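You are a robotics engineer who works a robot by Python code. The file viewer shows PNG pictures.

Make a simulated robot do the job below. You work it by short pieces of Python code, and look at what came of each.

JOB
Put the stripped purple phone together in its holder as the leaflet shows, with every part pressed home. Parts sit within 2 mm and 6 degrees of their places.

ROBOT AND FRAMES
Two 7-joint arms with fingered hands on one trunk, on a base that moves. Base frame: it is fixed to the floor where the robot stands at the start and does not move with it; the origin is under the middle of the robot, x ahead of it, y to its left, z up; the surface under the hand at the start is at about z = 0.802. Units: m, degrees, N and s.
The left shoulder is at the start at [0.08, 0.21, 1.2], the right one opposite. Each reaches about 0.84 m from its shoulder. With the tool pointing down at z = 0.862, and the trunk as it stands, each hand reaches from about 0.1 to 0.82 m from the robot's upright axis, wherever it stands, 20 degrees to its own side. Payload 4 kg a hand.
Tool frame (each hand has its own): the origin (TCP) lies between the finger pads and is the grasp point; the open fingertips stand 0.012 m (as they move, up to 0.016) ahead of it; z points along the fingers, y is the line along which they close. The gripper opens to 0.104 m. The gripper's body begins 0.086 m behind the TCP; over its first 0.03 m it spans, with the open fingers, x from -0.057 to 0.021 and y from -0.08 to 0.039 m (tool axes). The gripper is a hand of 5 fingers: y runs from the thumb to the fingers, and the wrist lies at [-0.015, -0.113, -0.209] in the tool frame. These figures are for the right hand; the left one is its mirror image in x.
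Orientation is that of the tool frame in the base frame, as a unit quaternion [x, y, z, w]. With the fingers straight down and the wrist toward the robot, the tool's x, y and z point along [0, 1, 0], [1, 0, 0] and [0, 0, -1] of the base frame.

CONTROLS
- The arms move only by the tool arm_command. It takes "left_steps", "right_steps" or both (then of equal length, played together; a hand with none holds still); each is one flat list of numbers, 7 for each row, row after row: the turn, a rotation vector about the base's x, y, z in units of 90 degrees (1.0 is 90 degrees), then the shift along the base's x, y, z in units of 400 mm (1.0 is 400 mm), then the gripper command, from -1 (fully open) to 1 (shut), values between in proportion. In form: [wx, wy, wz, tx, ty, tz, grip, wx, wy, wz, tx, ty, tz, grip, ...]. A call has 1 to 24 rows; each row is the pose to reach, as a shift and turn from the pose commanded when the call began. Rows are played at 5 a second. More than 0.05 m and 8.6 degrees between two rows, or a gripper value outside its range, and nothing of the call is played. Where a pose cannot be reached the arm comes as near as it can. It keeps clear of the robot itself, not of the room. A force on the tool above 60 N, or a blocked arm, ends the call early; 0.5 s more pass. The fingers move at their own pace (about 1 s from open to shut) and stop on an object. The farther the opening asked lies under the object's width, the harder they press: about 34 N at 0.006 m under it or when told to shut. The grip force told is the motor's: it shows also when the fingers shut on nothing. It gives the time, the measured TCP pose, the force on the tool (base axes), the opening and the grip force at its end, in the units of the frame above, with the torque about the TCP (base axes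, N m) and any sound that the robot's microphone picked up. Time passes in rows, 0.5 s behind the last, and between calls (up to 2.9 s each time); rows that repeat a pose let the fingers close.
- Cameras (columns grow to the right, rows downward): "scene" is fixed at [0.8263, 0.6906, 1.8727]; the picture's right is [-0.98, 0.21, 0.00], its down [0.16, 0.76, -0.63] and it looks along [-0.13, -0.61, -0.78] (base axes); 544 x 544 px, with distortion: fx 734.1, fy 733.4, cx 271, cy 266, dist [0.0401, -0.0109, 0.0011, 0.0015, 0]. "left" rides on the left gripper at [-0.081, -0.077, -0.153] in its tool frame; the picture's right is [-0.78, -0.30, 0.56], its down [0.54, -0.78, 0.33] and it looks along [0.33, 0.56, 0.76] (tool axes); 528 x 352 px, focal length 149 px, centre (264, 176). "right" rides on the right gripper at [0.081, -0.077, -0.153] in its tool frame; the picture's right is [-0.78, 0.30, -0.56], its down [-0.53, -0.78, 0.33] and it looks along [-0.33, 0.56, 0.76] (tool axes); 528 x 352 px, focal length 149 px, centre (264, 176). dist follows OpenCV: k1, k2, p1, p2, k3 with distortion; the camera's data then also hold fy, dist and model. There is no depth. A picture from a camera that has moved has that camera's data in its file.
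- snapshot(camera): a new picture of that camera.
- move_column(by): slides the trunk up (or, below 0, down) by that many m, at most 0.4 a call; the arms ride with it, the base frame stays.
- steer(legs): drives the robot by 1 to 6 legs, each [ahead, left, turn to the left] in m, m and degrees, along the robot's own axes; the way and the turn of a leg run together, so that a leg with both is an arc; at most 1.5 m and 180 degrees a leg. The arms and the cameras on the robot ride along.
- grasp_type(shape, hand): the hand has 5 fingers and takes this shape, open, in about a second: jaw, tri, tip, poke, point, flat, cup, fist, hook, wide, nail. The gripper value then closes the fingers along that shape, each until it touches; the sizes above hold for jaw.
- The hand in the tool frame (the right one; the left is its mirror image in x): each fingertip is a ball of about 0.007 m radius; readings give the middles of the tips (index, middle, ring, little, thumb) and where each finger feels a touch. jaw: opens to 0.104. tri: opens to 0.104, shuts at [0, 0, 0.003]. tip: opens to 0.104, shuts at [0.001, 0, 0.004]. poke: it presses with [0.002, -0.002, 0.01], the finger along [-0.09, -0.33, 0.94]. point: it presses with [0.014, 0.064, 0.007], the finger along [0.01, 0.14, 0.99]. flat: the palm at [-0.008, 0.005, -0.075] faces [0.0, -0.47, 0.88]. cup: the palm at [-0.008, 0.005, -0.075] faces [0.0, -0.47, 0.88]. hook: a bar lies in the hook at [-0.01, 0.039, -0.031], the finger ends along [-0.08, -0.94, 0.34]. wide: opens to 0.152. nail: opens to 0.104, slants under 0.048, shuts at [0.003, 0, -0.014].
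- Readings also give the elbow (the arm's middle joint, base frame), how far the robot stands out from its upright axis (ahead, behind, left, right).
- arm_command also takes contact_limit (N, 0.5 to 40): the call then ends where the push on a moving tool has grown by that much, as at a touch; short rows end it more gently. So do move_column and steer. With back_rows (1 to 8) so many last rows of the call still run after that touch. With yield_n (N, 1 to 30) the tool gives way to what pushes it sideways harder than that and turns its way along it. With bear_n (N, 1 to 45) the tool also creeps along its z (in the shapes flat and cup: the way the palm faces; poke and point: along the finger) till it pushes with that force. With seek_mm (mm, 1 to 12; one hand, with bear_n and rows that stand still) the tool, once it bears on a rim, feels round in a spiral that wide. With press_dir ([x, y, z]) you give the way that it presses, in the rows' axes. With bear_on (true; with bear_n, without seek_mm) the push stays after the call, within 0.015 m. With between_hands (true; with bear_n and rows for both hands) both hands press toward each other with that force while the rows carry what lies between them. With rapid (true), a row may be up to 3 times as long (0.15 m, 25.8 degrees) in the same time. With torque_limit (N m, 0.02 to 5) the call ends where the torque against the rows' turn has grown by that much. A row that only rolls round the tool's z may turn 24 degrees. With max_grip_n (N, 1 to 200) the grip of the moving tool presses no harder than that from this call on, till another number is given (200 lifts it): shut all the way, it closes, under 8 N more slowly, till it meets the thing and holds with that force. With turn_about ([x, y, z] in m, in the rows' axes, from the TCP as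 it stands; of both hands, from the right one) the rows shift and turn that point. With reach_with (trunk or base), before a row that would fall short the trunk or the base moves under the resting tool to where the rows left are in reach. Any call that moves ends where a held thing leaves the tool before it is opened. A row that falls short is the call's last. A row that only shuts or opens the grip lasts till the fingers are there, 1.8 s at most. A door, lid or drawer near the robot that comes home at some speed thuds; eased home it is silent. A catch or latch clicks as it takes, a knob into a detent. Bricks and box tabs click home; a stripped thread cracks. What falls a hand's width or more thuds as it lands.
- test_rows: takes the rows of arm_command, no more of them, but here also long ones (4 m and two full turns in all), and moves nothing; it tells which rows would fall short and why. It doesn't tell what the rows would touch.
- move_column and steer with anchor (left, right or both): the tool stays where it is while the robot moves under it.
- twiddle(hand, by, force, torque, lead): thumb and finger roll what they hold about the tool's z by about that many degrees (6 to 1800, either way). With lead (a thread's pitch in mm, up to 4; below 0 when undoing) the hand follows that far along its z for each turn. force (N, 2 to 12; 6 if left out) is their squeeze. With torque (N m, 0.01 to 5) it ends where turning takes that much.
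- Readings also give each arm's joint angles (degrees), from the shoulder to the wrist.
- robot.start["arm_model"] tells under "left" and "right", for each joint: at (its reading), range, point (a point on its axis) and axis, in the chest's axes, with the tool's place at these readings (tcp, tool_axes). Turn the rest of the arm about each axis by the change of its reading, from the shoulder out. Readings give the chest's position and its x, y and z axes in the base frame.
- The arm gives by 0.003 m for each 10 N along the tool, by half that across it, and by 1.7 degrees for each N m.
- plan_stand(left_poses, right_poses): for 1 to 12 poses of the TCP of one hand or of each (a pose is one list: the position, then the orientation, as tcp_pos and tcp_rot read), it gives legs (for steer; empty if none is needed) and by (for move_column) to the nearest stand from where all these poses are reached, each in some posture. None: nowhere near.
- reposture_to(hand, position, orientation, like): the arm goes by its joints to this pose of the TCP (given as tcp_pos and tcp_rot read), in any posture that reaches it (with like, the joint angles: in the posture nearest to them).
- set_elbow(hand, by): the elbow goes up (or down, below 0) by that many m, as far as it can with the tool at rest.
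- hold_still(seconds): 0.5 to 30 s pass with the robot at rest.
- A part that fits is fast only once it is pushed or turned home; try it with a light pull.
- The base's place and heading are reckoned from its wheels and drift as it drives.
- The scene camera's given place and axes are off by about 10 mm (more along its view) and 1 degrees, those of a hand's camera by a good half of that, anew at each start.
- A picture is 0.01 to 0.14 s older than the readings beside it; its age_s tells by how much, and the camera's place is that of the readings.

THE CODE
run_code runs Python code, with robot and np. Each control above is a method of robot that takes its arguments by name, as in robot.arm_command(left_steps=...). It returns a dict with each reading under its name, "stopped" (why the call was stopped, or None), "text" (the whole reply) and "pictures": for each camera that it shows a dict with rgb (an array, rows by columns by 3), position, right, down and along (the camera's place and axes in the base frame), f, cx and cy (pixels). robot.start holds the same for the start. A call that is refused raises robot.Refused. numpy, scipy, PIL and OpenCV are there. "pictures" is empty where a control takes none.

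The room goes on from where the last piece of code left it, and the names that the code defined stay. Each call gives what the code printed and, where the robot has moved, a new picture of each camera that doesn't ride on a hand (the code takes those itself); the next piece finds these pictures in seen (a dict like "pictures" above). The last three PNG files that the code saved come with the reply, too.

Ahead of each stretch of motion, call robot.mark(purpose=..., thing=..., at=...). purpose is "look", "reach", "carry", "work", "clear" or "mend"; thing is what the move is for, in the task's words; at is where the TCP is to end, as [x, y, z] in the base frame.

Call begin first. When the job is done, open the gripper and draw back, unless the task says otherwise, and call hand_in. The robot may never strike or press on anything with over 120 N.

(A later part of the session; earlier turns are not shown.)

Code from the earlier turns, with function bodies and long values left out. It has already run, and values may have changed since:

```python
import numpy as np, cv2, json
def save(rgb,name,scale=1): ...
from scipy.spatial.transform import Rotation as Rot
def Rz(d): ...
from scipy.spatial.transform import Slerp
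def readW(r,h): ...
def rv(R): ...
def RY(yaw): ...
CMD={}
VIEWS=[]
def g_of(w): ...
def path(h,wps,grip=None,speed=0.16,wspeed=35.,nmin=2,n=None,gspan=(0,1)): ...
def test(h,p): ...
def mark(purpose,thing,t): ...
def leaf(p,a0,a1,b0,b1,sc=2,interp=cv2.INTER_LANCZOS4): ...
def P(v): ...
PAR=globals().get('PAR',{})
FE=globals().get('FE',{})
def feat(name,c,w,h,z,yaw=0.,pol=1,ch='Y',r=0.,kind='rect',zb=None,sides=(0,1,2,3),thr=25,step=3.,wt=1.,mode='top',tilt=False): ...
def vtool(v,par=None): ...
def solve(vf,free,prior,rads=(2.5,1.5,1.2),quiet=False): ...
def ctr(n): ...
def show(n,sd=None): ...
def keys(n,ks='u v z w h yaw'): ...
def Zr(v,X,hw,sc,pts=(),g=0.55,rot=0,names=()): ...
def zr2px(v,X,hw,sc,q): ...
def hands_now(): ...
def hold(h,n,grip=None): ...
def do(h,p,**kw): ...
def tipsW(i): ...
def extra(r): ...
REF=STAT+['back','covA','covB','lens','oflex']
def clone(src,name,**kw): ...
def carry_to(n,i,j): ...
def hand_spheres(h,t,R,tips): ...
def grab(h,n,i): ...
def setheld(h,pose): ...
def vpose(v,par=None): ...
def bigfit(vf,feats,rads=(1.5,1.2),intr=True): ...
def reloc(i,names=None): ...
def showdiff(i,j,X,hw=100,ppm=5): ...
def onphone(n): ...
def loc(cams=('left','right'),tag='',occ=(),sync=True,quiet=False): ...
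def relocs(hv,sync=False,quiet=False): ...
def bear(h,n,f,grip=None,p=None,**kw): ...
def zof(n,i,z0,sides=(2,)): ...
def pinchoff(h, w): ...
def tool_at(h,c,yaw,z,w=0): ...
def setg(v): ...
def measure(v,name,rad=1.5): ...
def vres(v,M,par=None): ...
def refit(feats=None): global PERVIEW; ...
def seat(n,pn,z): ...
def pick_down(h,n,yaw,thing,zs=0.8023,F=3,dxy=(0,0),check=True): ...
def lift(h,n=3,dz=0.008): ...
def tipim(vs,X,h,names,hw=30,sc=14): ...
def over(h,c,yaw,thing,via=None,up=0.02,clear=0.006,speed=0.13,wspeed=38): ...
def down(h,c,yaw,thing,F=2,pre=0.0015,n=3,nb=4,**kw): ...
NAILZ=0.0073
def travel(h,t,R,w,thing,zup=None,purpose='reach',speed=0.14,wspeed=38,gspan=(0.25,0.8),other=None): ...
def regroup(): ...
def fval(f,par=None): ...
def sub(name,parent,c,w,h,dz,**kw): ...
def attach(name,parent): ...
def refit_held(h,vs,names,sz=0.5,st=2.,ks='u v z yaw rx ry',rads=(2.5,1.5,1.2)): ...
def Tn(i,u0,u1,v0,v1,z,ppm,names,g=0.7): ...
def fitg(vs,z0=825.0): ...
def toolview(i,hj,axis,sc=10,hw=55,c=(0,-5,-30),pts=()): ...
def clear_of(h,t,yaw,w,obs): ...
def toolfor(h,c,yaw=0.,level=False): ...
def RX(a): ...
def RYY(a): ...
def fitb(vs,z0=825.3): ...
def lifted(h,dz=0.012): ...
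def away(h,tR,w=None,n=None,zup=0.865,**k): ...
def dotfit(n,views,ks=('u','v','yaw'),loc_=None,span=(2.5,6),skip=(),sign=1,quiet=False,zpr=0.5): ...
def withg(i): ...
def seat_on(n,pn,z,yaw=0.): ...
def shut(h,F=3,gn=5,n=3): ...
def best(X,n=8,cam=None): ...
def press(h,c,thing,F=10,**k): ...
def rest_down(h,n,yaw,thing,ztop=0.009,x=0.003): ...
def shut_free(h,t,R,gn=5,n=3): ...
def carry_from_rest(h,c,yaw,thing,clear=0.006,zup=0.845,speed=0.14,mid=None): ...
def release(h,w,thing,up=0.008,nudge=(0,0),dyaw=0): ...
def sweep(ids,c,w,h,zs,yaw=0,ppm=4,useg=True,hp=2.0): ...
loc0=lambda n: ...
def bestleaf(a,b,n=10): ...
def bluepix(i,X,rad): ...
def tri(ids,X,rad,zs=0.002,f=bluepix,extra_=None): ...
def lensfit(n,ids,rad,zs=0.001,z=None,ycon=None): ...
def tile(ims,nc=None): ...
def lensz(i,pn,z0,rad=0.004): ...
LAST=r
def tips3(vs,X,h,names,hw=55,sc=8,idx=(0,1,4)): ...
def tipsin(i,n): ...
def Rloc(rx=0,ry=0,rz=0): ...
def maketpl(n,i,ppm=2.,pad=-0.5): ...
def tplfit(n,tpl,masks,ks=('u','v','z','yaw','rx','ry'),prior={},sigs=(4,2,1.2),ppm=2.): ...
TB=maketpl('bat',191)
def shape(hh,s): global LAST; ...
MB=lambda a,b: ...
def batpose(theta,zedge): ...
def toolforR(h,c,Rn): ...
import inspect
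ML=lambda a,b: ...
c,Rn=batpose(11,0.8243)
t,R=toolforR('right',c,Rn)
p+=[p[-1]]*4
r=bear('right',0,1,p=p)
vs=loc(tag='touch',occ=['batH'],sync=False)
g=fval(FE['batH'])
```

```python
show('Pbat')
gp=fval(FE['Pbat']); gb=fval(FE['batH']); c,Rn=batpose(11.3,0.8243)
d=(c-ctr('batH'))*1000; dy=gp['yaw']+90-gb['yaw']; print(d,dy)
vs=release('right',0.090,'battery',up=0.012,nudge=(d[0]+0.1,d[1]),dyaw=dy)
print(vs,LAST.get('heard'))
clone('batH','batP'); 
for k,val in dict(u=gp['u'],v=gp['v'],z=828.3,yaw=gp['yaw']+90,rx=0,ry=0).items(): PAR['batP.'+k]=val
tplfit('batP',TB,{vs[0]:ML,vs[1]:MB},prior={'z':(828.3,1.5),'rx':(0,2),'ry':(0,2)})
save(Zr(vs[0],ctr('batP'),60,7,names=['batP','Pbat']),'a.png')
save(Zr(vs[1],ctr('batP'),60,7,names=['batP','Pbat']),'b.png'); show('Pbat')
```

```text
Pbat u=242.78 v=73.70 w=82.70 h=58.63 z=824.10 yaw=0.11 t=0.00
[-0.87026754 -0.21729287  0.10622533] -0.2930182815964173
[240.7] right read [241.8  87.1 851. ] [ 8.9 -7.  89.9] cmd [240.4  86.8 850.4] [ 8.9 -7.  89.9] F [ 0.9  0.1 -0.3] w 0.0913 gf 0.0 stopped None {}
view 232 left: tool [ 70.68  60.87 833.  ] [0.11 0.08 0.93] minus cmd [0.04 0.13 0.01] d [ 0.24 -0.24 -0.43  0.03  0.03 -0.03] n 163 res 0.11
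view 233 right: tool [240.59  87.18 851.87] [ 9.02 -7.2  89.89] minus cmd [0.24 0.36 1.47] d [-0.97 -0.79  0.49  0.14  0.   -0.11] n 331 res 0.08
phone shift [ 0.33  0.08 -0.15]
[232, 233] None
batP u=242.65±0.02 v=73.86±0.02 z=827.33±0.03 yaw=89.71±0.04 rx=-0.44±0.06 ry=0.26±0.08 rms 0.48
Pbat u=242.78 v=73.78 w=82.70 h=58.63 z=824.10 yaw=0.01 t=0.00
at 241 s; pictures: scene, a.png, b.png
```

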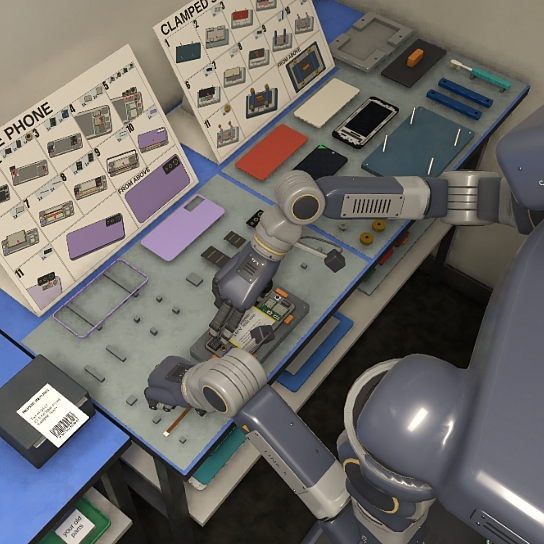

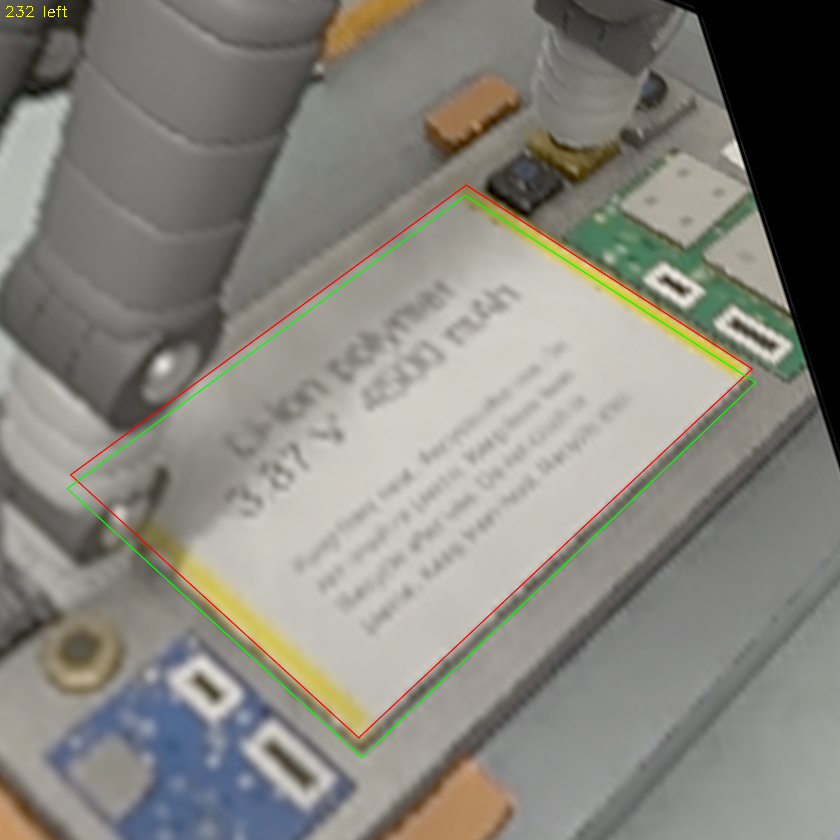

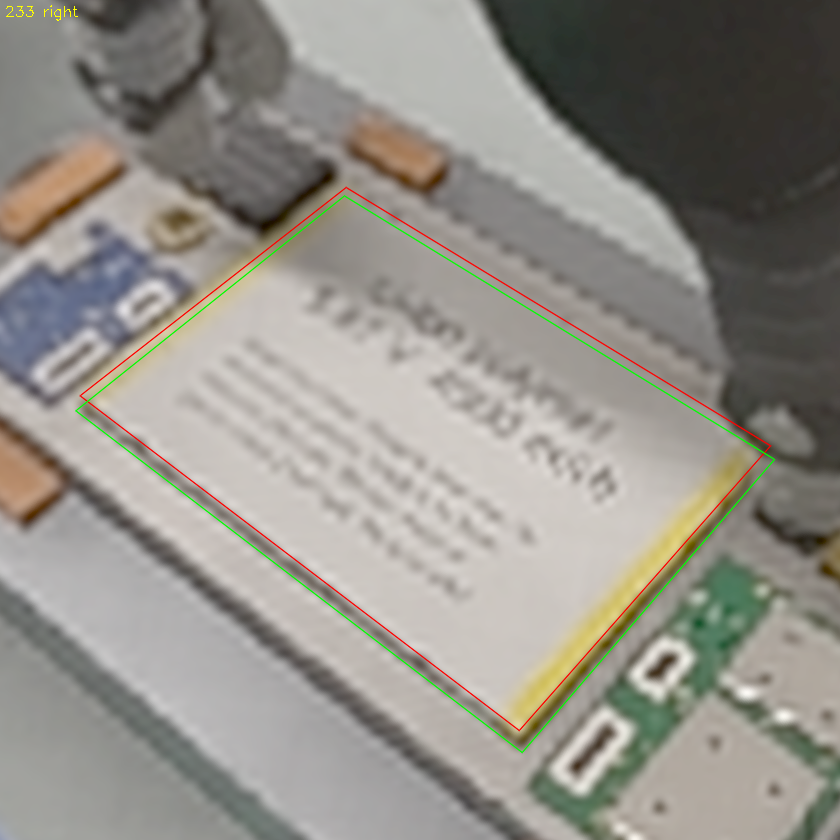

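```python
mark('work','battery',ctr('batP')-[0,0,NAILZ])
shape('right','nail')
c=ctr('batP').copy()
R=RY(80); off=np.array([0.0035,0.003,0]); t=c-R@off-[0,0,NAILZ-0.003]
p=path('right',[((CMD['right'][0]+t)/2+[0,0,0.004],Rot.from_matrix([CMD['right'][1],R]).mean().as_matrix()),(t,R)],1.0,n=7,gspan=(0,0.75))
do('right',p+[p[-1]]); r=bear('right',6,14); print(r.get('heard'), r['right_fingertips'][0], r['right_fingertips'][4])
vs=loc(tag='batpress',occ=['batP'],sync=False); print(vs)
tplfit('batP',TB,{vs[0]:lambda a,b:(a<-8)|(b>25)&(a<5),vs[1]:lambda a,b:(a<-10)},prior={'z':(827.3,1.),'rx':(0,1),'ry':(0,1)}); show('Pbat')
save(Zr(vs[0],ctr('batP'),60,7,names=['batP','Pbat']),'a.png')
save(Zr(vs[1],ctr('batP'),60,7,names=['batP','Pbat']),'b.png')
```

```text
right nail [[-0.0005, 0.0576, 0.0022], [-0.0093, -0.0043, -0.0446], [-0.0249, -0.008, -0.055], [-0.0361, -0.008, -0.062], [0.0004, -0.0586, 0.0016]] 0.0908 None
[244.1] right read [247.3  77.8 820.8] [-0.2  0.1 80.5] cmd [246.2  76.8 823. ] [-0.  0. 80.] F [-0.3  0.8  0.4] w 0.0166 gf 0.1 stopped None {}
[246.2] right read [245.6  78.3 819. ] [ 0.3  0.4 80.2] cmd [246.2  76.8 823. ] [-0.  0. 80.] F [-0.2  1.2 11.5] w 0.0001 gf 12.4 stopped None {'left_mean force': [0.02, -0.05, 0.21], 'right_mean force': [-1.16, 0.24, 12.3], 'right_touch': [[0.0071, 0.002, -0.0108], None, None, None, None]}
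None [0.0061, 0.003, -0.0148] [0.0016, -0.0073, -0.0161]
view 234 left: tool [ 70.45  60.7  832.88] [0.17 0.01 0.95] minus cmd [-0.23 -0.17 -0.12] d [ 0.12 -0.37 -0.55  0.1  -0.04 -0.02] n 168 res 0.1
view 235 right: tool [245.43  78.91 818.98] [ 0.14  0.31 80.15] minus cmd [-0.79  2.12  5.23] d [-0.18 -0.07 -0.1  -0.02 -0.16 -0.08] n 271 res 0.07
phone shift [ 0.28  0.09 -0.06]
[234, 235]
batP u=242.58±0.03 v=73.82±0.03 z=827.04±0.08 yaw=89.66±0.06 rx=-0.57±0.07 ry=0.42±0.21 rms 0.41
Pbat u=242.73 v=73.77 w=82.70 h=58.63 z=824.10 yaw=0.10 t=0.00
at 246 s; pictures: scene, a.png, b.png
```

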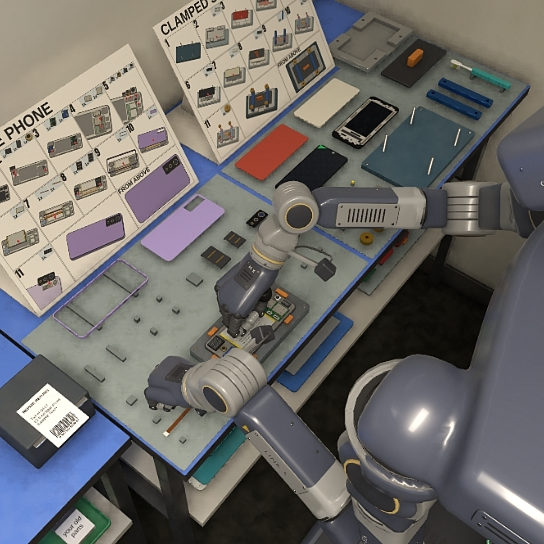

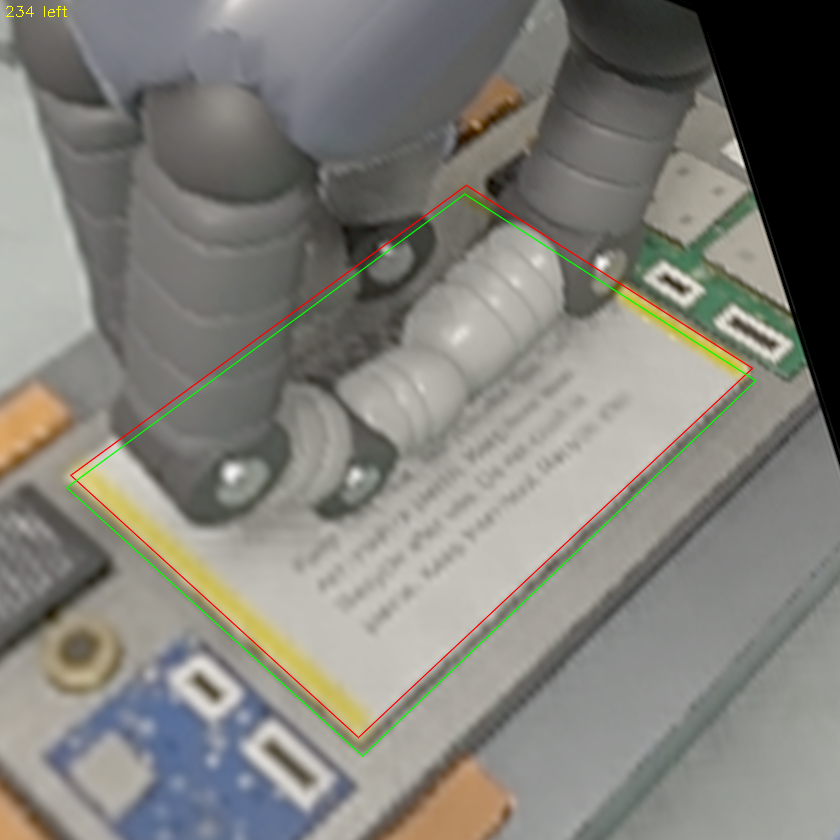

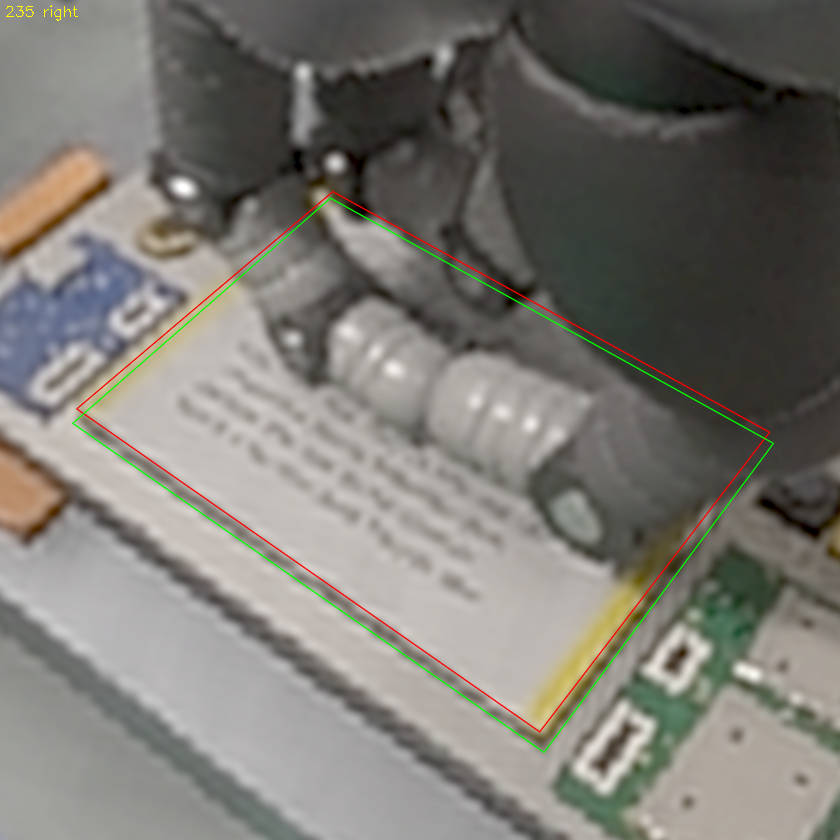

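```python
seat_on('batH','Pbat',827.15,yaw=90)
CMD['right']=(np.r_[vtool(VIEWS[235])[0][:2],CMD['right'][0][2]],vtool(VIEWS[235])[1])
show('oflex'); show('bflex')
t,R=tool_at('right',ctr('oflex'),2.5,0.822)
mark('reach','orange flex cable',t)
t0,R0=CMD['right']; sl=Slerp([0,1],Rot.from_matrix([R0,R]))
p=path('right',[(t0+[0.002,0.002,0.022],sl(.04).as_matrix()),(np.r_[t0[:2]*.6+t[:2]*.4,0.852],sl(.42).as_matrix()),(np.r_[t0[:2]*.08+t[:2]*.92,0.838],sl(.94).as_matrix()),(t,R)],g_of(0.021),gspan=(0.3,0.8),speed=0.13,wspeed=38)
print(len(p)); test('right',p) if False else None
r=do('right',p)
REF.remove('oflex') if 'oflex' in REF else None
vs=loc(tag='oflex_over',occ=['oflex']); print(vs)
save(Zr(vs[0],ctr('bflex'),60,7,names=['bflex']),'a.png')
save(Zr(vs[1],ctr('oflex'),60,7,names=['oflex']),'b.png')
save(np.vstack([P(VIEWS[vs[0]])['rgb'],P(VIEWS[vs[1]])['rgb']]),'c.png')
```

```text
oflex u=353.37 v=169.67 w=89.99 h=9.02 z=805.08 yaw=2.48 t=0.00
bflex u=72.49 v=59.42 w=84.00 h=5.59 z=805.10 yaw=1.06 t=0.00
13
[249.3] right read [355.  167.6 819.6] [-0.1  0.   2.5] cmd [355.5 170.6 822. ] [ 0.  -0.   2.5] F [-0.2  0.1 -1.1] w 0.0207 gf 0.1 stopped None {}
view 236 left: tool [ 70.63  60.85 833.04] [0.16 0.07 0.93] minus cmd [-0.05 -0.02  0.04] d [ 0.13 -0.2  -0.5   0.08  0.02 -0.03] n 199 res 0.09
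view 237 right: tool [355.43 168.   820.69] [-0.14  0.01  2.43] minus cmd [-0.1  -2.56 -1.31] d [-0.49 -0.63  0.25  0.04 -0.   -0.09] n 177 res 0.06
phone shift [ 0.28  0.24 -0.11]
[236, 237]
at 249 s; pictures: scene, a.png, b.png, c.png
```

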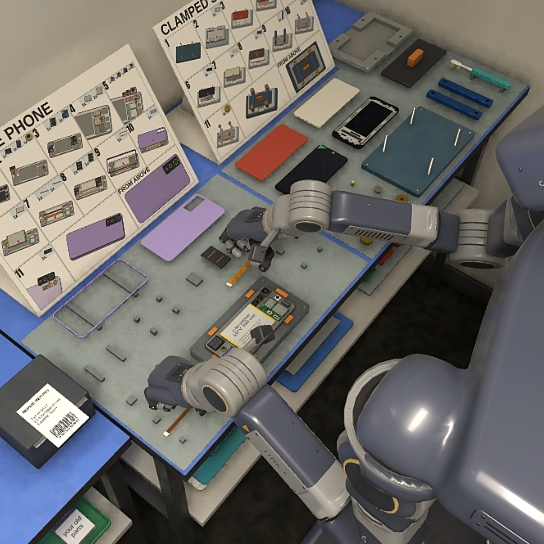

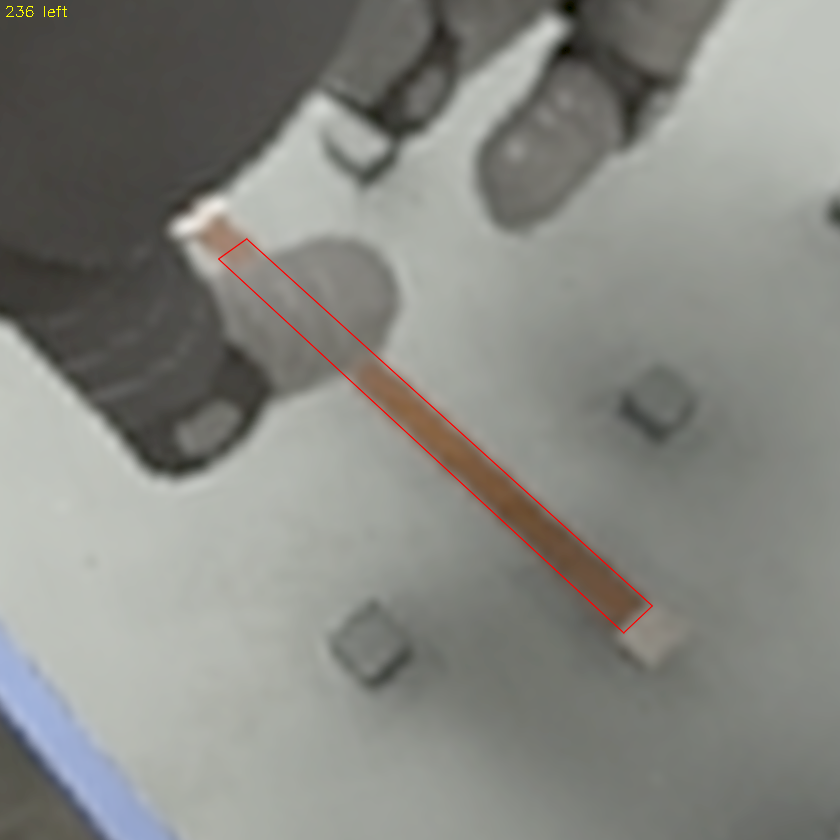

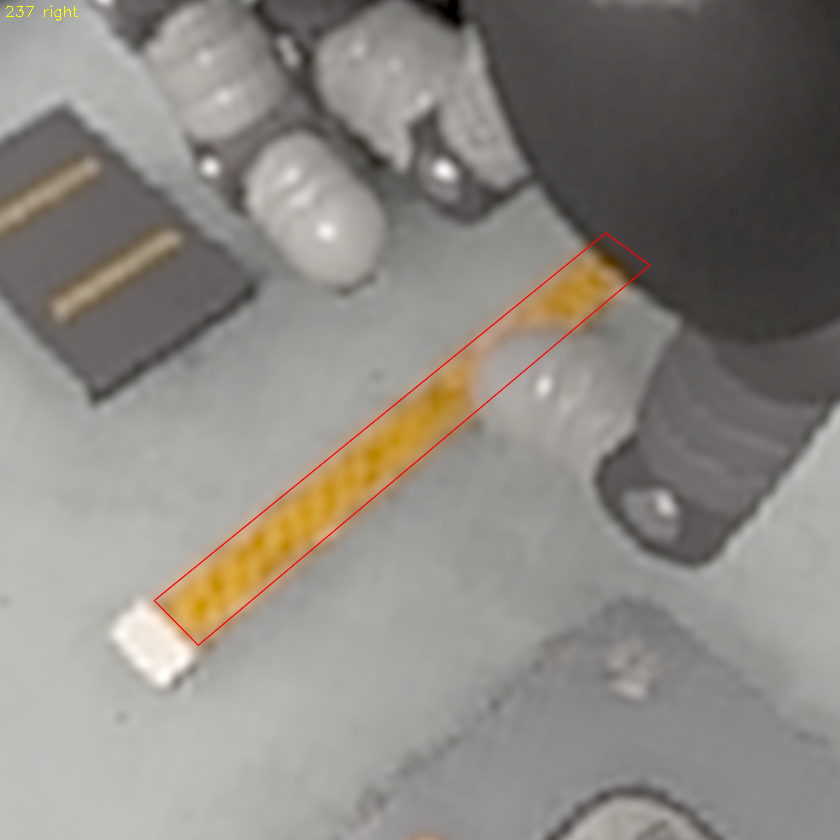

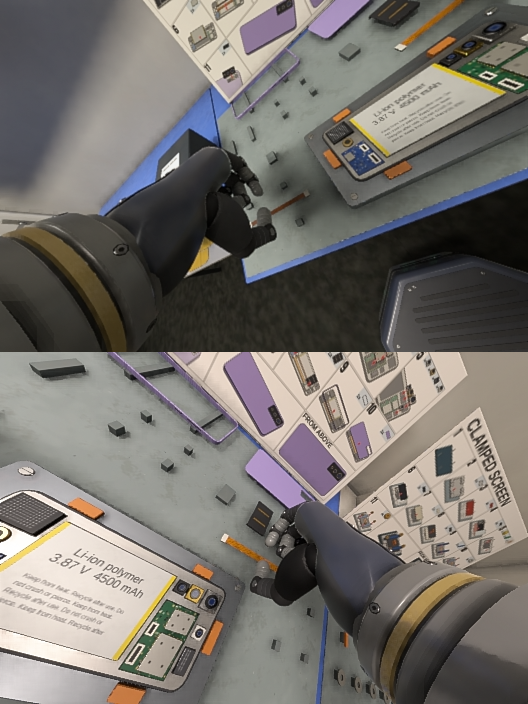

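```python
for nm,X in dict(bw=[0.0245,0.0585,0.805],bs=[0.1205,0.0603,0.805],ow=[0.305,0.1676,0.805],os=[0.4017,0.1718,0.805]).items():
    print(nm,best(np.array(X)))
for n in ['bS1','bS2','gS1','gS2']: show(n); print(FE[n])
print(FE['bflex'])
```

```text
bw [(2.69, 82), (2.4, 54), (2.34, 88), (2.32, 58), (2.3, 56), (2.1, 52), (1.88, 60), (1.16, 72)]
bs [(1.44, 204), (1.39, 202), (1.36, 206), (1.35, 86), (1.35, 84), (1.33, 173), (1.33, 171), (1.23, 82)]
ow [(1.54, 15), (1.53, 17), (1.39, 13), (1.27, 19), (1.19, 10), (0.94, 7), (0.86, 127), (0.86, 125)]
os [(1.99, 19), (1.92, 107), (1.9, 114), (1.86, 10), (1.31, 7), (0.98, 23), (0.95, 25), (0.94, 29)]
bS1 u=194.05 v=64.82 w=5.78 h=8.46 z=825.15 yaw=0.06 t=0.00
{'name': 'bS1', 'pol': 1, 'ch': 'Y', 'r': 0.0, 'kind': 'rect', 'sides': (0, 1, 2, 3), 'thr': 15, 'step': 2, 'wt': 1.0, 'mode': 'top', 'k': {'u': 'bS1.u', 'v': 'bS1.v', 'w': 'bS1.w', 'h': 'bS1.h', 'z': 'bS1.z', 'yaw': 'bS1.yaw', 't': 'bS1.t', 'rx': 'bS1.rx', 'ry': 'bS1.ry', 'p_u': 'blueH.u', 'p_v': 'blueH.v', 'p_w': 'blueH.w', 'p_h': 'blueH.h', 'p_z': 'blueH.z', 'p_yaw': 'blueH.yaw', 'p_t': 'blueH.t', 'p_rx': 'blueH.rx', 'p_ry': 'blueH.ry', 'p_gu': 'g.u', 'p_gv': 'g.v', 'p_gyaw': 'g.yaw', 'p_gz': 'g.z'}, 'parent': 'blueH'}
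bS2 u=194.09 v=49.89 w=5.58 h=11.35 z=825.15 yaw=0.06 t=0.00
{'name': 'bS2', 'pol': 1, 'ch': 'Y', 'r': 0.0, 'kind': 'rect', 'sides': (0, 1, 2, 3), 'thr': 15, 'step': 2, 'wt': 1.0, 'mode': 'top', 'k': {'u': 'bS2.u', 'v': 'bS2.v', 'w': 'bS2.w', 'h': 'bS2.h', 'z': 'bS2.z', 'yaw': 'bS2.yaw', 't': 'bS2.t', 'rx': 'bS2.rx', 'ry': 'bS2.ry', 'p_u': 'blueH.u', 'p_v': 'blueH.v', 'p_w': 'blueH.w', 'p_h': 'blueH.h', 'p_z': 'blueH.z', 'p_yaw': 'blueH.yaw', 'p_t': 'blueH.t', 'p_rx': 'blueH.rx', 'p_ry': 'blueH.ry', 'p_gu': 'g.u', 'p_gv': 'g.v', 'p_gyaw': 'g.yaw', 'p_gz': 'g.z'}, 'parent': 'blueH'}
gS1 u=290.86 v=65.12 w=5.46 h=8.32 z=824.67 yaw=0.07 t=0.00
{'name': 'gS1', 'pol': 1, 'ch': 'Y', 'r': 0.0, 'kind': 'rect', 'sides': (0, 1, 2, 3), 'thr': 25, 'step': 2, 'wt': 1.0, 'mode': 'top', 'k': {'u': 'gS1.u', 'v': 'gS1.v', 'w': 'gS1.w', 'h': 'gS1.h', 'z': 'gS1.z', 'yaw': 'gS1.yaw', 't': 'gS1.t', 'rx': 'gS1.rx', 'ry': 'gS1.ry', 'p_u': 'greenH.u', 'p_v': 'greenH.v', 'p_w': 'greenH.w', 'p_h': 'greenH.h', 'p_z': 'greenH.z', 'p_yaw': 'greenH.yaw', 'p_t': 'greenH.t', 'p_rx': 'greenH.rx', 'p_ry': 'greenH.ry', 'p_gu': 'g.u', 'p_gv': 'g.v', 'p_gyaw': 'g.yaw', 'p_gz': 'g.z'}, 'parent': 'greenH'}
gS2 u=290.82 v=50.09 w=5.43 h=11.20 z=824.72 yaw=0.07 t=0.00
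{'name': 'gS2', 'pol': 1, 'ch': 'Y', 'r': 0.0, 'kind': 'rect', 'sides': (0, 1, 2, 3), 'thr': 25, 'step': 2, 'wt': 1.0, 'mode': 'top', 'k': {'u': 'gS2.u', 'v': 'gS2.v', 'w': 'gS2.w', 'h': 'gS2.h', 'z': 'gS2.z', 'yaw': 'gS2.yaw', 't': 'gS2.t', 'rx': 'gS2.rx', 'ry': 'gS2.ry', 'p_u': 'greenH.u', 'p_v': 'greenH.v', 'p_w': 'greenH.w', 'p_h': 'greenH.h', 'p_z': 'greenH.z', 'p_yaw': 'greenH.yaw', 'p_t': 'greenH.t', 'p_rx': 'greenH.rx', 'p_ry': 'greenH.ry', 'p_gu': 'g.u', 'p_gv': 'g.v', 'p_gyaw': 'g.yaw', 'p_gz': 'g.z'}, 'parent': 'greenH'}
{'name': 'bflex', 'pol': 1, 'ch': 'RB', 'r': 2, 'kind': 'rect', 'sides': (1, 3), 'thr': 15, 'step': 4, 'wt': 0.7, 'mode': 'top', 'k': {'u': 'bflex.u', 'v': 'bflex.v', 'w': 'bflex.w', 'h': 'bflex.h', 'z': 'bflex.z', 'yaw': 'bflex.yaw', 't': 'bflex.t', 'rx': 'bflex.rx', 'ry': 'bflex.ry'}}
at 249 s; pictures: none, as the robot has not moved
```

```python
Xs=dict(bw=[0.0245,0.0585,0.805],bs=[0.1205,0.0603,0.805],ow=[0.305,0.1676,0.805],os=[0.4017,0.1718,0.805])
vv=dict(bw=[82,54,88,58,72],bs=[204,202,86,173,236],ow=[15,17,19,127,237],os=[19,107,114,10,7])
save(np.vstack([np.hstack([Zr(i,np.array(Xs[k]),11,13) for i in vv[k]]) for k in Xs]),'a.png')
save(np.hstack([Zr(237,np.array([0.2905,0.058,0.825]),20,15,names=['gS1','gS2']),Zr(236,np.array([0.194,0.058,0.825]),20,15,names=['bS1','bS2'])]),'b.png')
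```

```text
at 249 s; pictures: a.png, b.png
```

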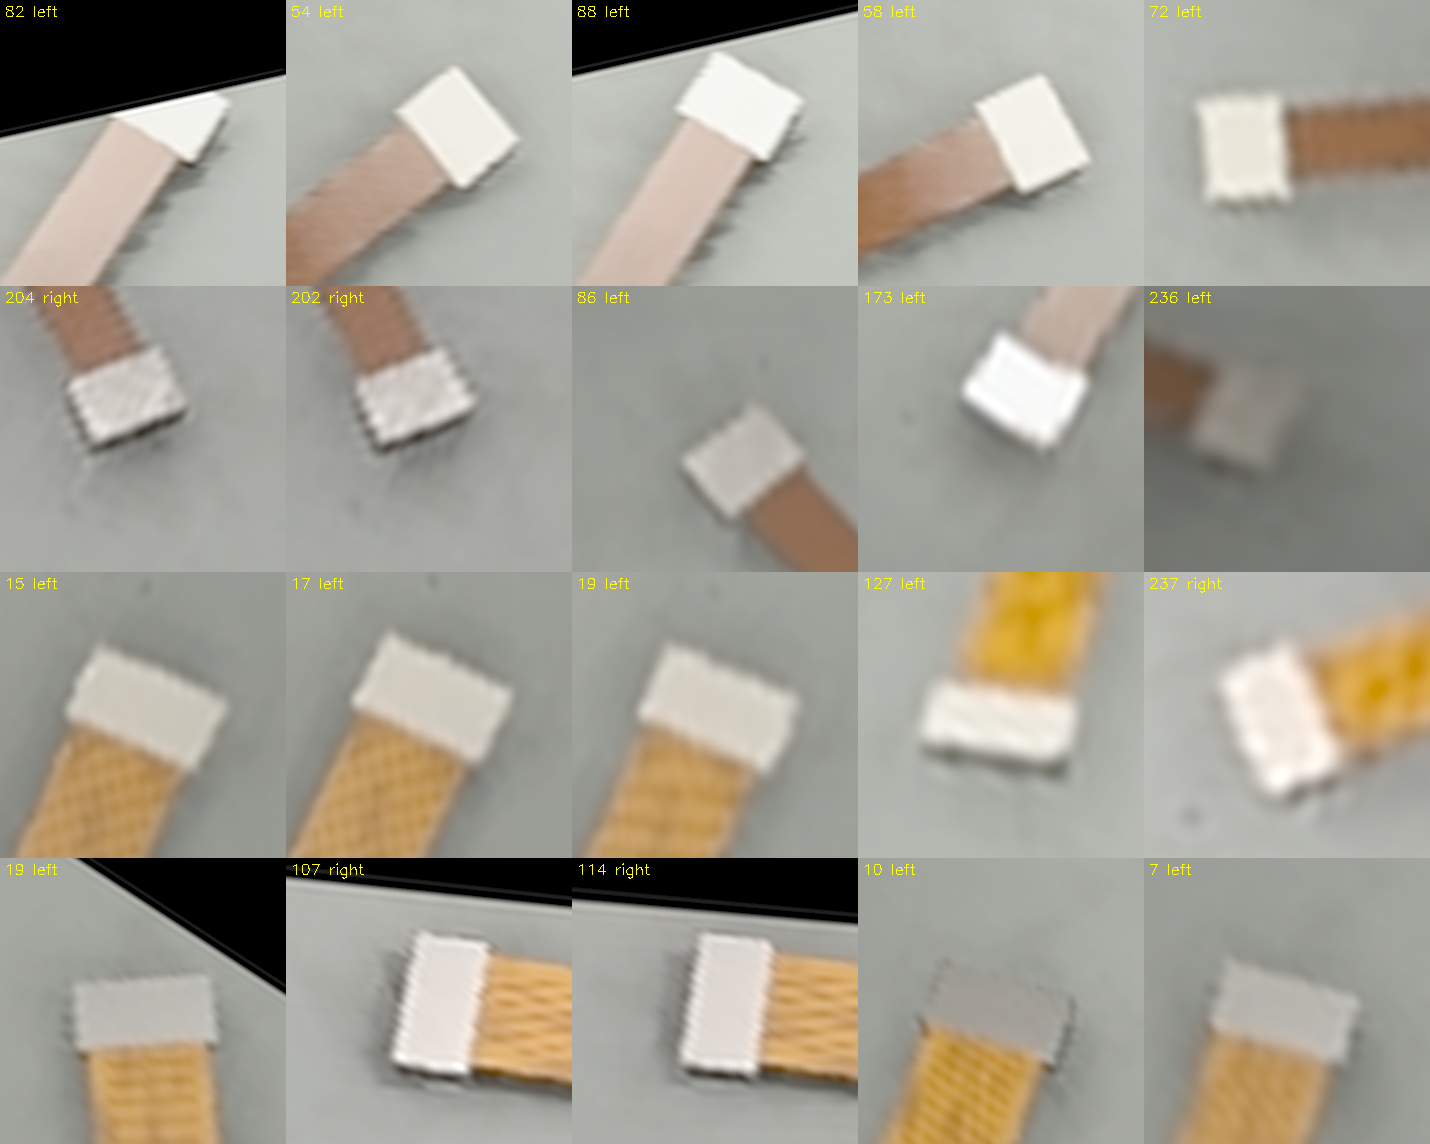

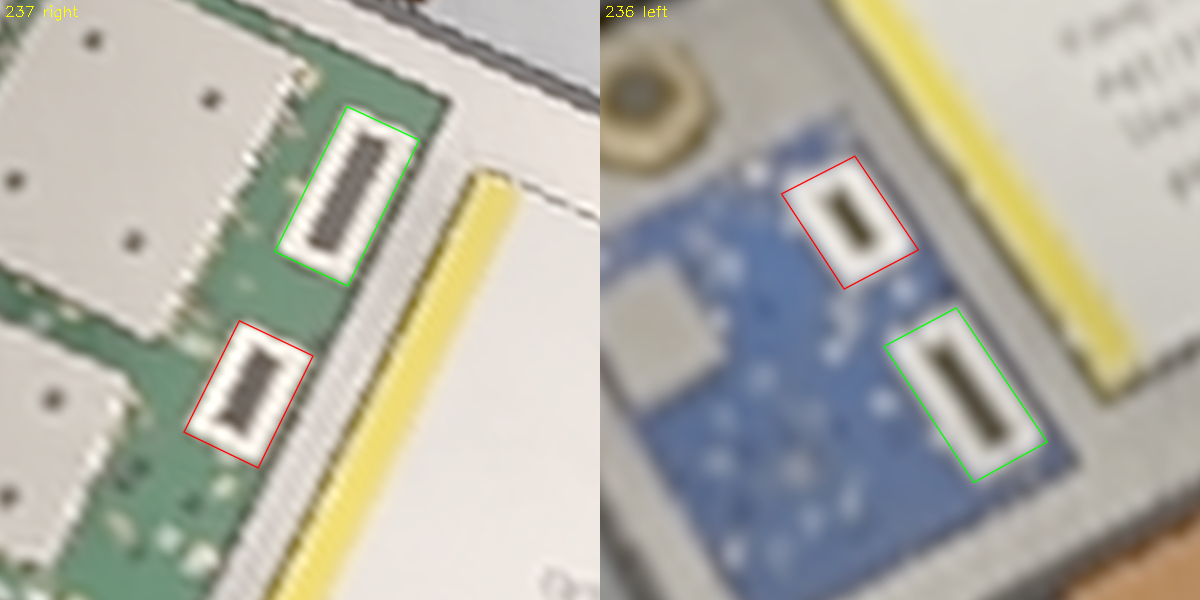

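```python
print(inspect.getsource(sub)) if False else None
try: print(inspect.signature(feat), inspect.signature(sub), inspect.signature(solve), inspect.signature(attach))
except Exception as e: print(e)
feat('bW',(24.5,58.5),6.2,8.0,805.3,1.06,1,'Y',thr=12,step=1.5)
feat('bS',(120.7,60.3),6.2,8.0,805.3,1.06,1,'Y',thr=12,step=1.5)
feat('oW',(305,167.6),6.2,11.0,805.3,2.48,1,'Y',thr=12,step=1.5)
feat('oS',(401.7,171.8),6.2,11.0,805.3,2.48,1,'Y',thr=10,step=1.5)
for n,vs_ in dict(bW=[54,88,58,56,52,60,72],bS=[204,202,206,86,84,173,171],oW=[15,17,19,13,127,237,236],oS=[19,107,114,7]).items():
    sd=solve({i:[n] for i in vs_},keys(n,'u v w h z'),{n+'.z':(805.3,1.0)},(2.5,1.5,1.2)); show(n,sd)
for a,b in (('bW','bS'),('oW','oS')):
    d=(ctr(b)-ctr(a))*1000; print(np.linalg.norm(d[:2]),np.degrees(np.arctan2(d[1],d[0])),(ctr(a)+ctr(b))*500)
nn=dict(bw='bW',bs='bS',ow='oW',os='oS')
save(np.vstack([np.hstack([Zr(i,np.array(Xs[k]),11,13,names=[nn[k]]) for i in vv[k]]) for k in Xs]),'a.png')
```

```text
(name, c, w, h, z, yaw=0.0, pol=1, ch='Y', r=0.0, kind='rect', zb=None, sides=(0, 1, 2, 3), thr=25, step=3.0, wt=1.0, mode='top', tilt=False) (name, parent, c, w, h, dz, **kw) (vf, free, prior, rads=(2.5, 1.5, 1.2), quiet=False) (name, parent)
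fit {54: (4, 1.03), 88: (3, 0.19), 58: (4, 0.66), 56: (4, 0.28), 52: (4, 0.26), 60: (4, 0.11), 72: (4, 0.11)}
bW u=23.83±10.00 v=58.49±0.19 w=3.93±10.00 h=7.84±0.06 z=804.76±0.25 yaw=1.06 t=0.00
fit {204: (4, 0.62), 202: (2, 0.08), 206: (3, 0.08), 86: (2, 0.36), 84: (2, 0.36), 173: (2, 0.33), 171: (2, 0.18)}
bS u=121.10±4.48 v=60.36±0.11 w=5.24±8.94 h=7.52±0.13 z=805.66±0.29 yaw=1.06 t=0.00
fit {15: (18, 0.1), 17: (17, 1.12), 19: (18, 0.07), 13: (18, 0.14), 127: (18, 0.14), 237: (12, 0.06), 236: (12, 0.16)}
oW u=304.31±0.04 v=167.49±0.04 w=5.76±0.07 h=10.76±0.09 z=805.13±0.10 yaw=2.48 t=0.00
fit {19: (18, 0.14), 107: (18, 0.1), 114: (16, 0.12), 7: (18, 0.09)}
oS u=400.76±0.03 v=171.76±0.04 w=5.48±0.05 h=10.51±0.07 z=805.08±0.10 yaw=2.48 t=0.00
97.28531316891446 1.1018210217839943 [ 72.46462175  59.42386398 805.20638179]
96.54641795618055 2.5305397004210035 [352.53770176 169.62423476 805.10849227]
at 249 s; pictures: a.png
```

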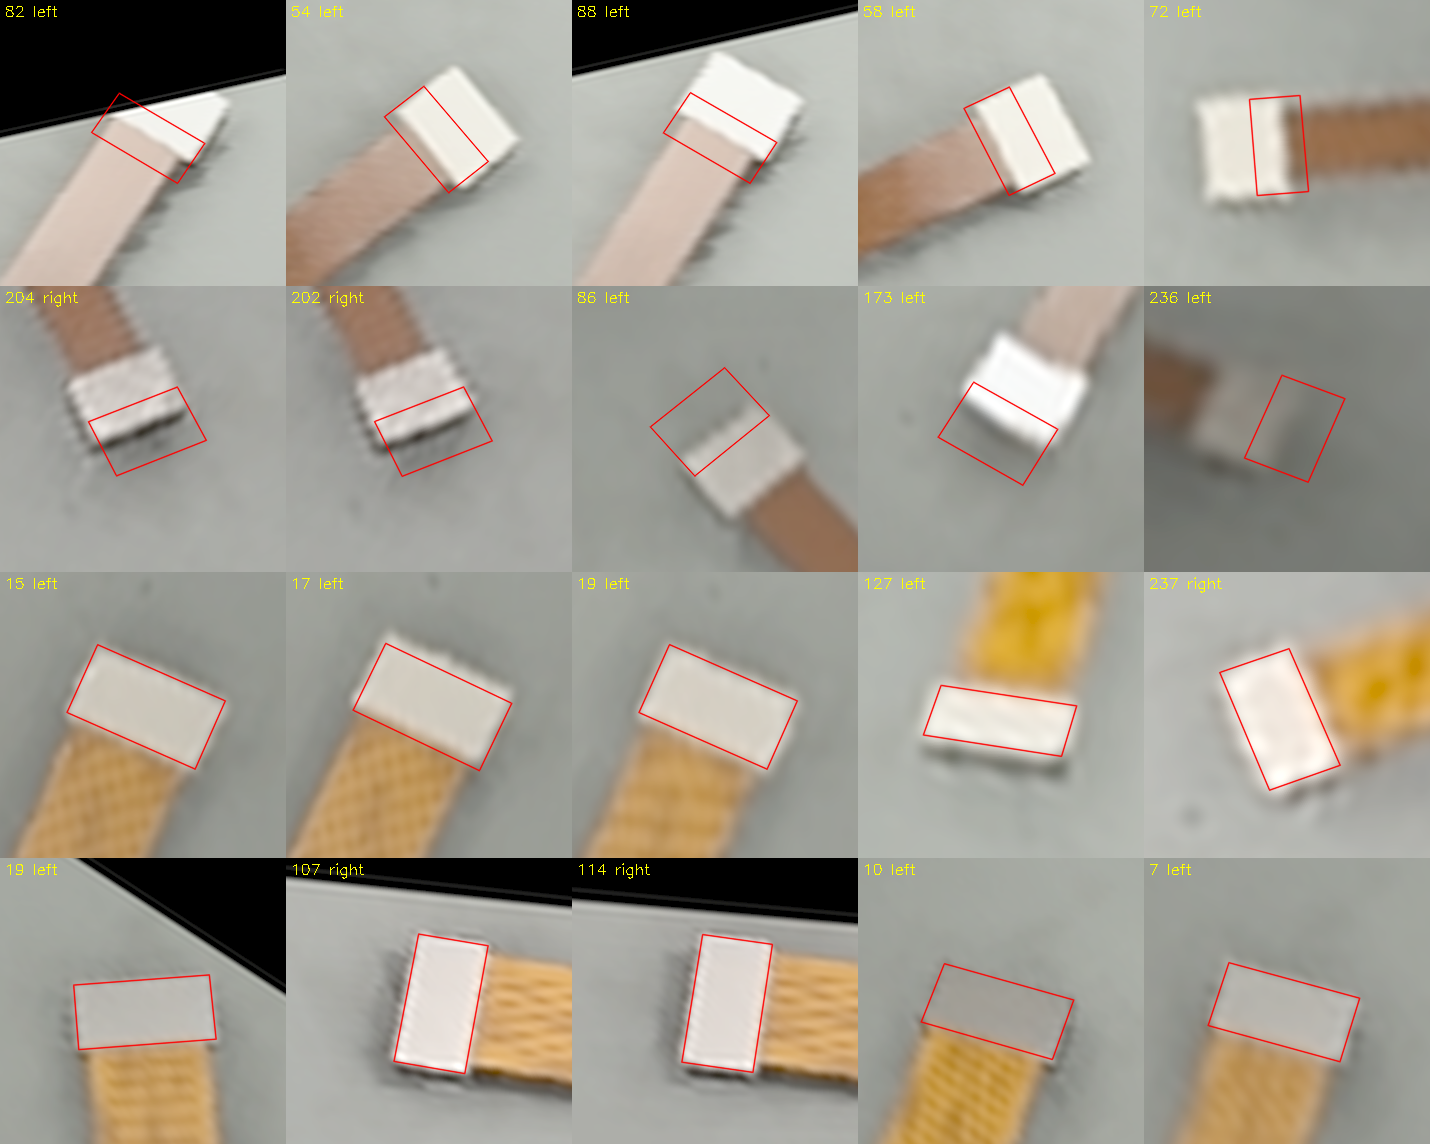

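```python
feat('bW',(21.3,58.5),5.6,7.8,805.1,1.06,1,'Y',thr=12,step=1.5)
feat('bS',(117.9,60.3),5.6,7.8,805.1,1.06,1,'Y',thr=12,step=1.5)
for n,vs_ in dict(bW=[54,88,58,56,52,60,72],bS=[204,202,206,86,84,173,171]).items():
    sd=solve({i:[n] for i in vs_},keys(n,'u v w h z'),{n+'.z':(805.1,1.0)},(2.5,1.5,1.2)); show(n,sd)
for a,b in (('bW','bS'),('oW','oS')):
    d=(ctr(b)-ctr(a))*1000; print(np.linalg.norm(d[:2]),np.degrees(np.arctan2(d[1],d[0])),(ctr(a)+ctr(b))*500)
save(np.vstack([np.hstack([Zr(i,np.array(Xs[k])-[0.003,0,0],11,13,names=[nn[k]]) for i in vv[k]]) for k in ('bw','bs')]),'a.png')
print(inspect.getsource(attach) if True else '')
```

```text
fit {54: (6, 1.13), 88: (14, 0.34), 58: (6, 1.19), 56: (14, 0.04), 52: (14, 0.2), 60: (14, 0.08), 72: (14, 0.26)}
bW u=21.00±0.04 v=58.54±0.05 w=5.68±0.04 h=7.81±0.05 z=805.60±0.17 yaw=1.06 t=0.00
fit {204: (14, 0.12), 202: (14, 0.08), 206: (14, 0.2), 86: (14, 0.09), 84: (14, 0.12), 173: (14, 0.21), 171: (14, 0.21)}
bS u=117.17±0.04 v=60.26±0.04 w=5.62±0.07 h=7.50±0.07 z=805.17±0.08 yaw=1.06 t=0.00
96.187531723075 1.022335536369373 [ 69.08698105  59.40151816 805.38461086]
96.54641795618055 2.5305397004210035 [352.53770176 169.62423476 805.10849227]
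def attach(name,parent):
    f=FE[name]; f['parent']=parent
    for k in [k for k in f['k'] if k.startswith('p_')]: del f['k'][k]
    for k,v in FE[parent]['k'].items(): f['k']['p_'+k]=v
at 249 s; pictures: a.png
```

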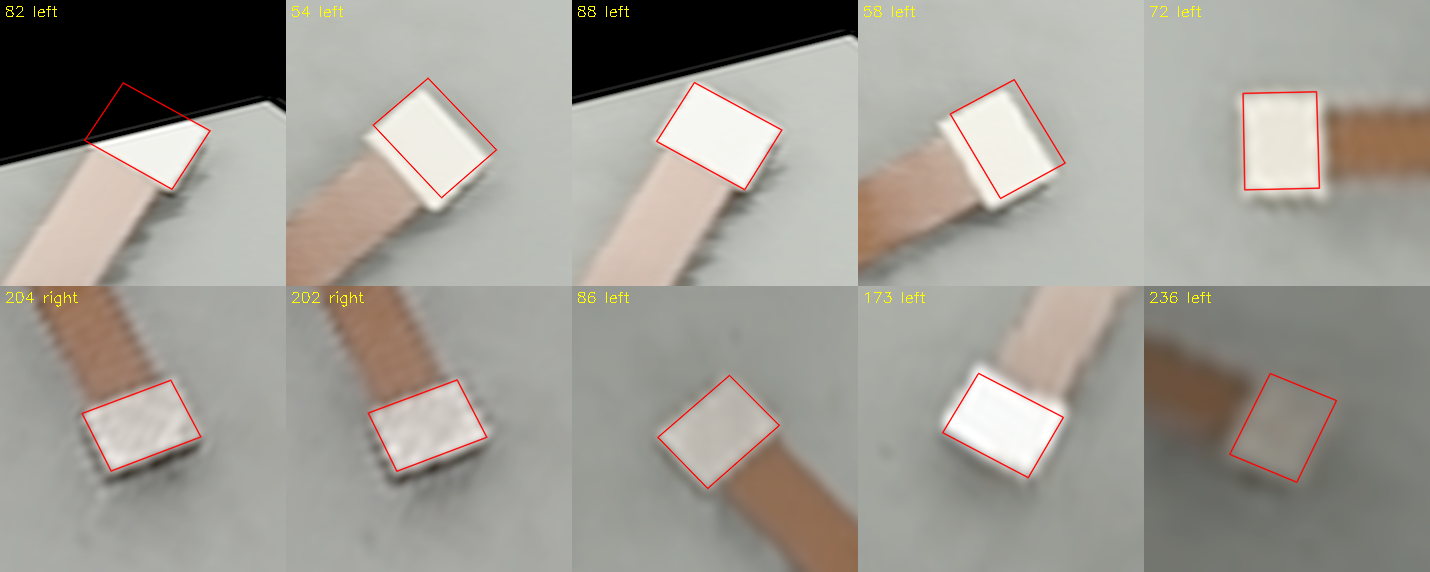

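```python
def mkflex(n,c,yaw,hr,hp):
    feat(n,c,91.0,hr,805.1,yaw,1,'RB',thr=15,step=3,wt=0.7)
    for s,x in (('w',-48.3),('s',48.3)):
        d=Rz(yaw)@[x,0,0]
        sub(n+s,n,(x,0),5.6,hp,0.05,pol=1,ch='Y',thr=12,step=1.5)
mkflex('bF',(68.9,59.38),1.04,5.6,7.7); mkflex('oF',(352.54,169.62),2.52,9.0,10.7)
for n in ('bF','bFw','bFs','oF','oFw','oFs'): show(n)
vs,t,R=rest_down('left','bF',1.04,'brown flex cable',ztop=0.0088)
print(vs,tipsW(vs[0])[[0,4]]*1000)
save(Zr(vs[0],ctr('bF'),55,8,names=['bF','bFw','bFs']),'a.png')
```

```text
bF u=68.90 v=59.38 w=91.00 h=5.60 z=805.10 yaw=1.04 t=0.00
bFw u=20.61 v=58.50 w=5.60 h=7.70 z=805.15 yaw=1.04 t=0.00
bFs u=117.19 v=60.26 w=5.60 h=7.70 z=805.15 yaw=1.04 t=0.00
oF u=352.54 v=169.62 w=91.00 h=9.00 z=805.10 yaw=2.52 t=0.00
oFw u=304.29 v=167.50 w=5.60 h=10.70 z=805.15 yaw=2.52 t=0.00
oFs u=400.79 v=171.74 w=5.60 h=10.70 z=805.15 yaw=2.52 t=0.00
[250.5] left read [ 65.7  61.2 797.1] [0.1 0.1 1. ] cmd [ 65.9  60.1 796.3] [-0.  0.  1.] F [ 0.1  0.2 -0.4] w 0.0157 gf 0.1 stopped None {}
view 238 left: tool [ 65.5   60.59 796.92] [ 0.11 -0.01  0.94] minus cmd [-0.39  0.47  0.62] d [-0.43 -0.01  0.13 -0.03 -0.05 -0.02] n 186 res 0.08
view 239 right: tool [355.48 168.03 820.96] [-0.1  -0.06  2.51] minus cmd [0.05 0.02 0.27] d [-0.58 -0.61  0.25  0.   -0.02 -0.04] n 176 res 0.06
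phone shift [ 0.21  0.25 -0.09]
part in tool frame [-3.4 -1.3 -8.2] miss [-0.39  0.47  0.62]
[238, 239] [[ 67.83110516  76.81131607 809.44940732]
 [ 68.95642806  44.62214994 811.19045059]]
at 251 s; pictures: scene, a.png
```

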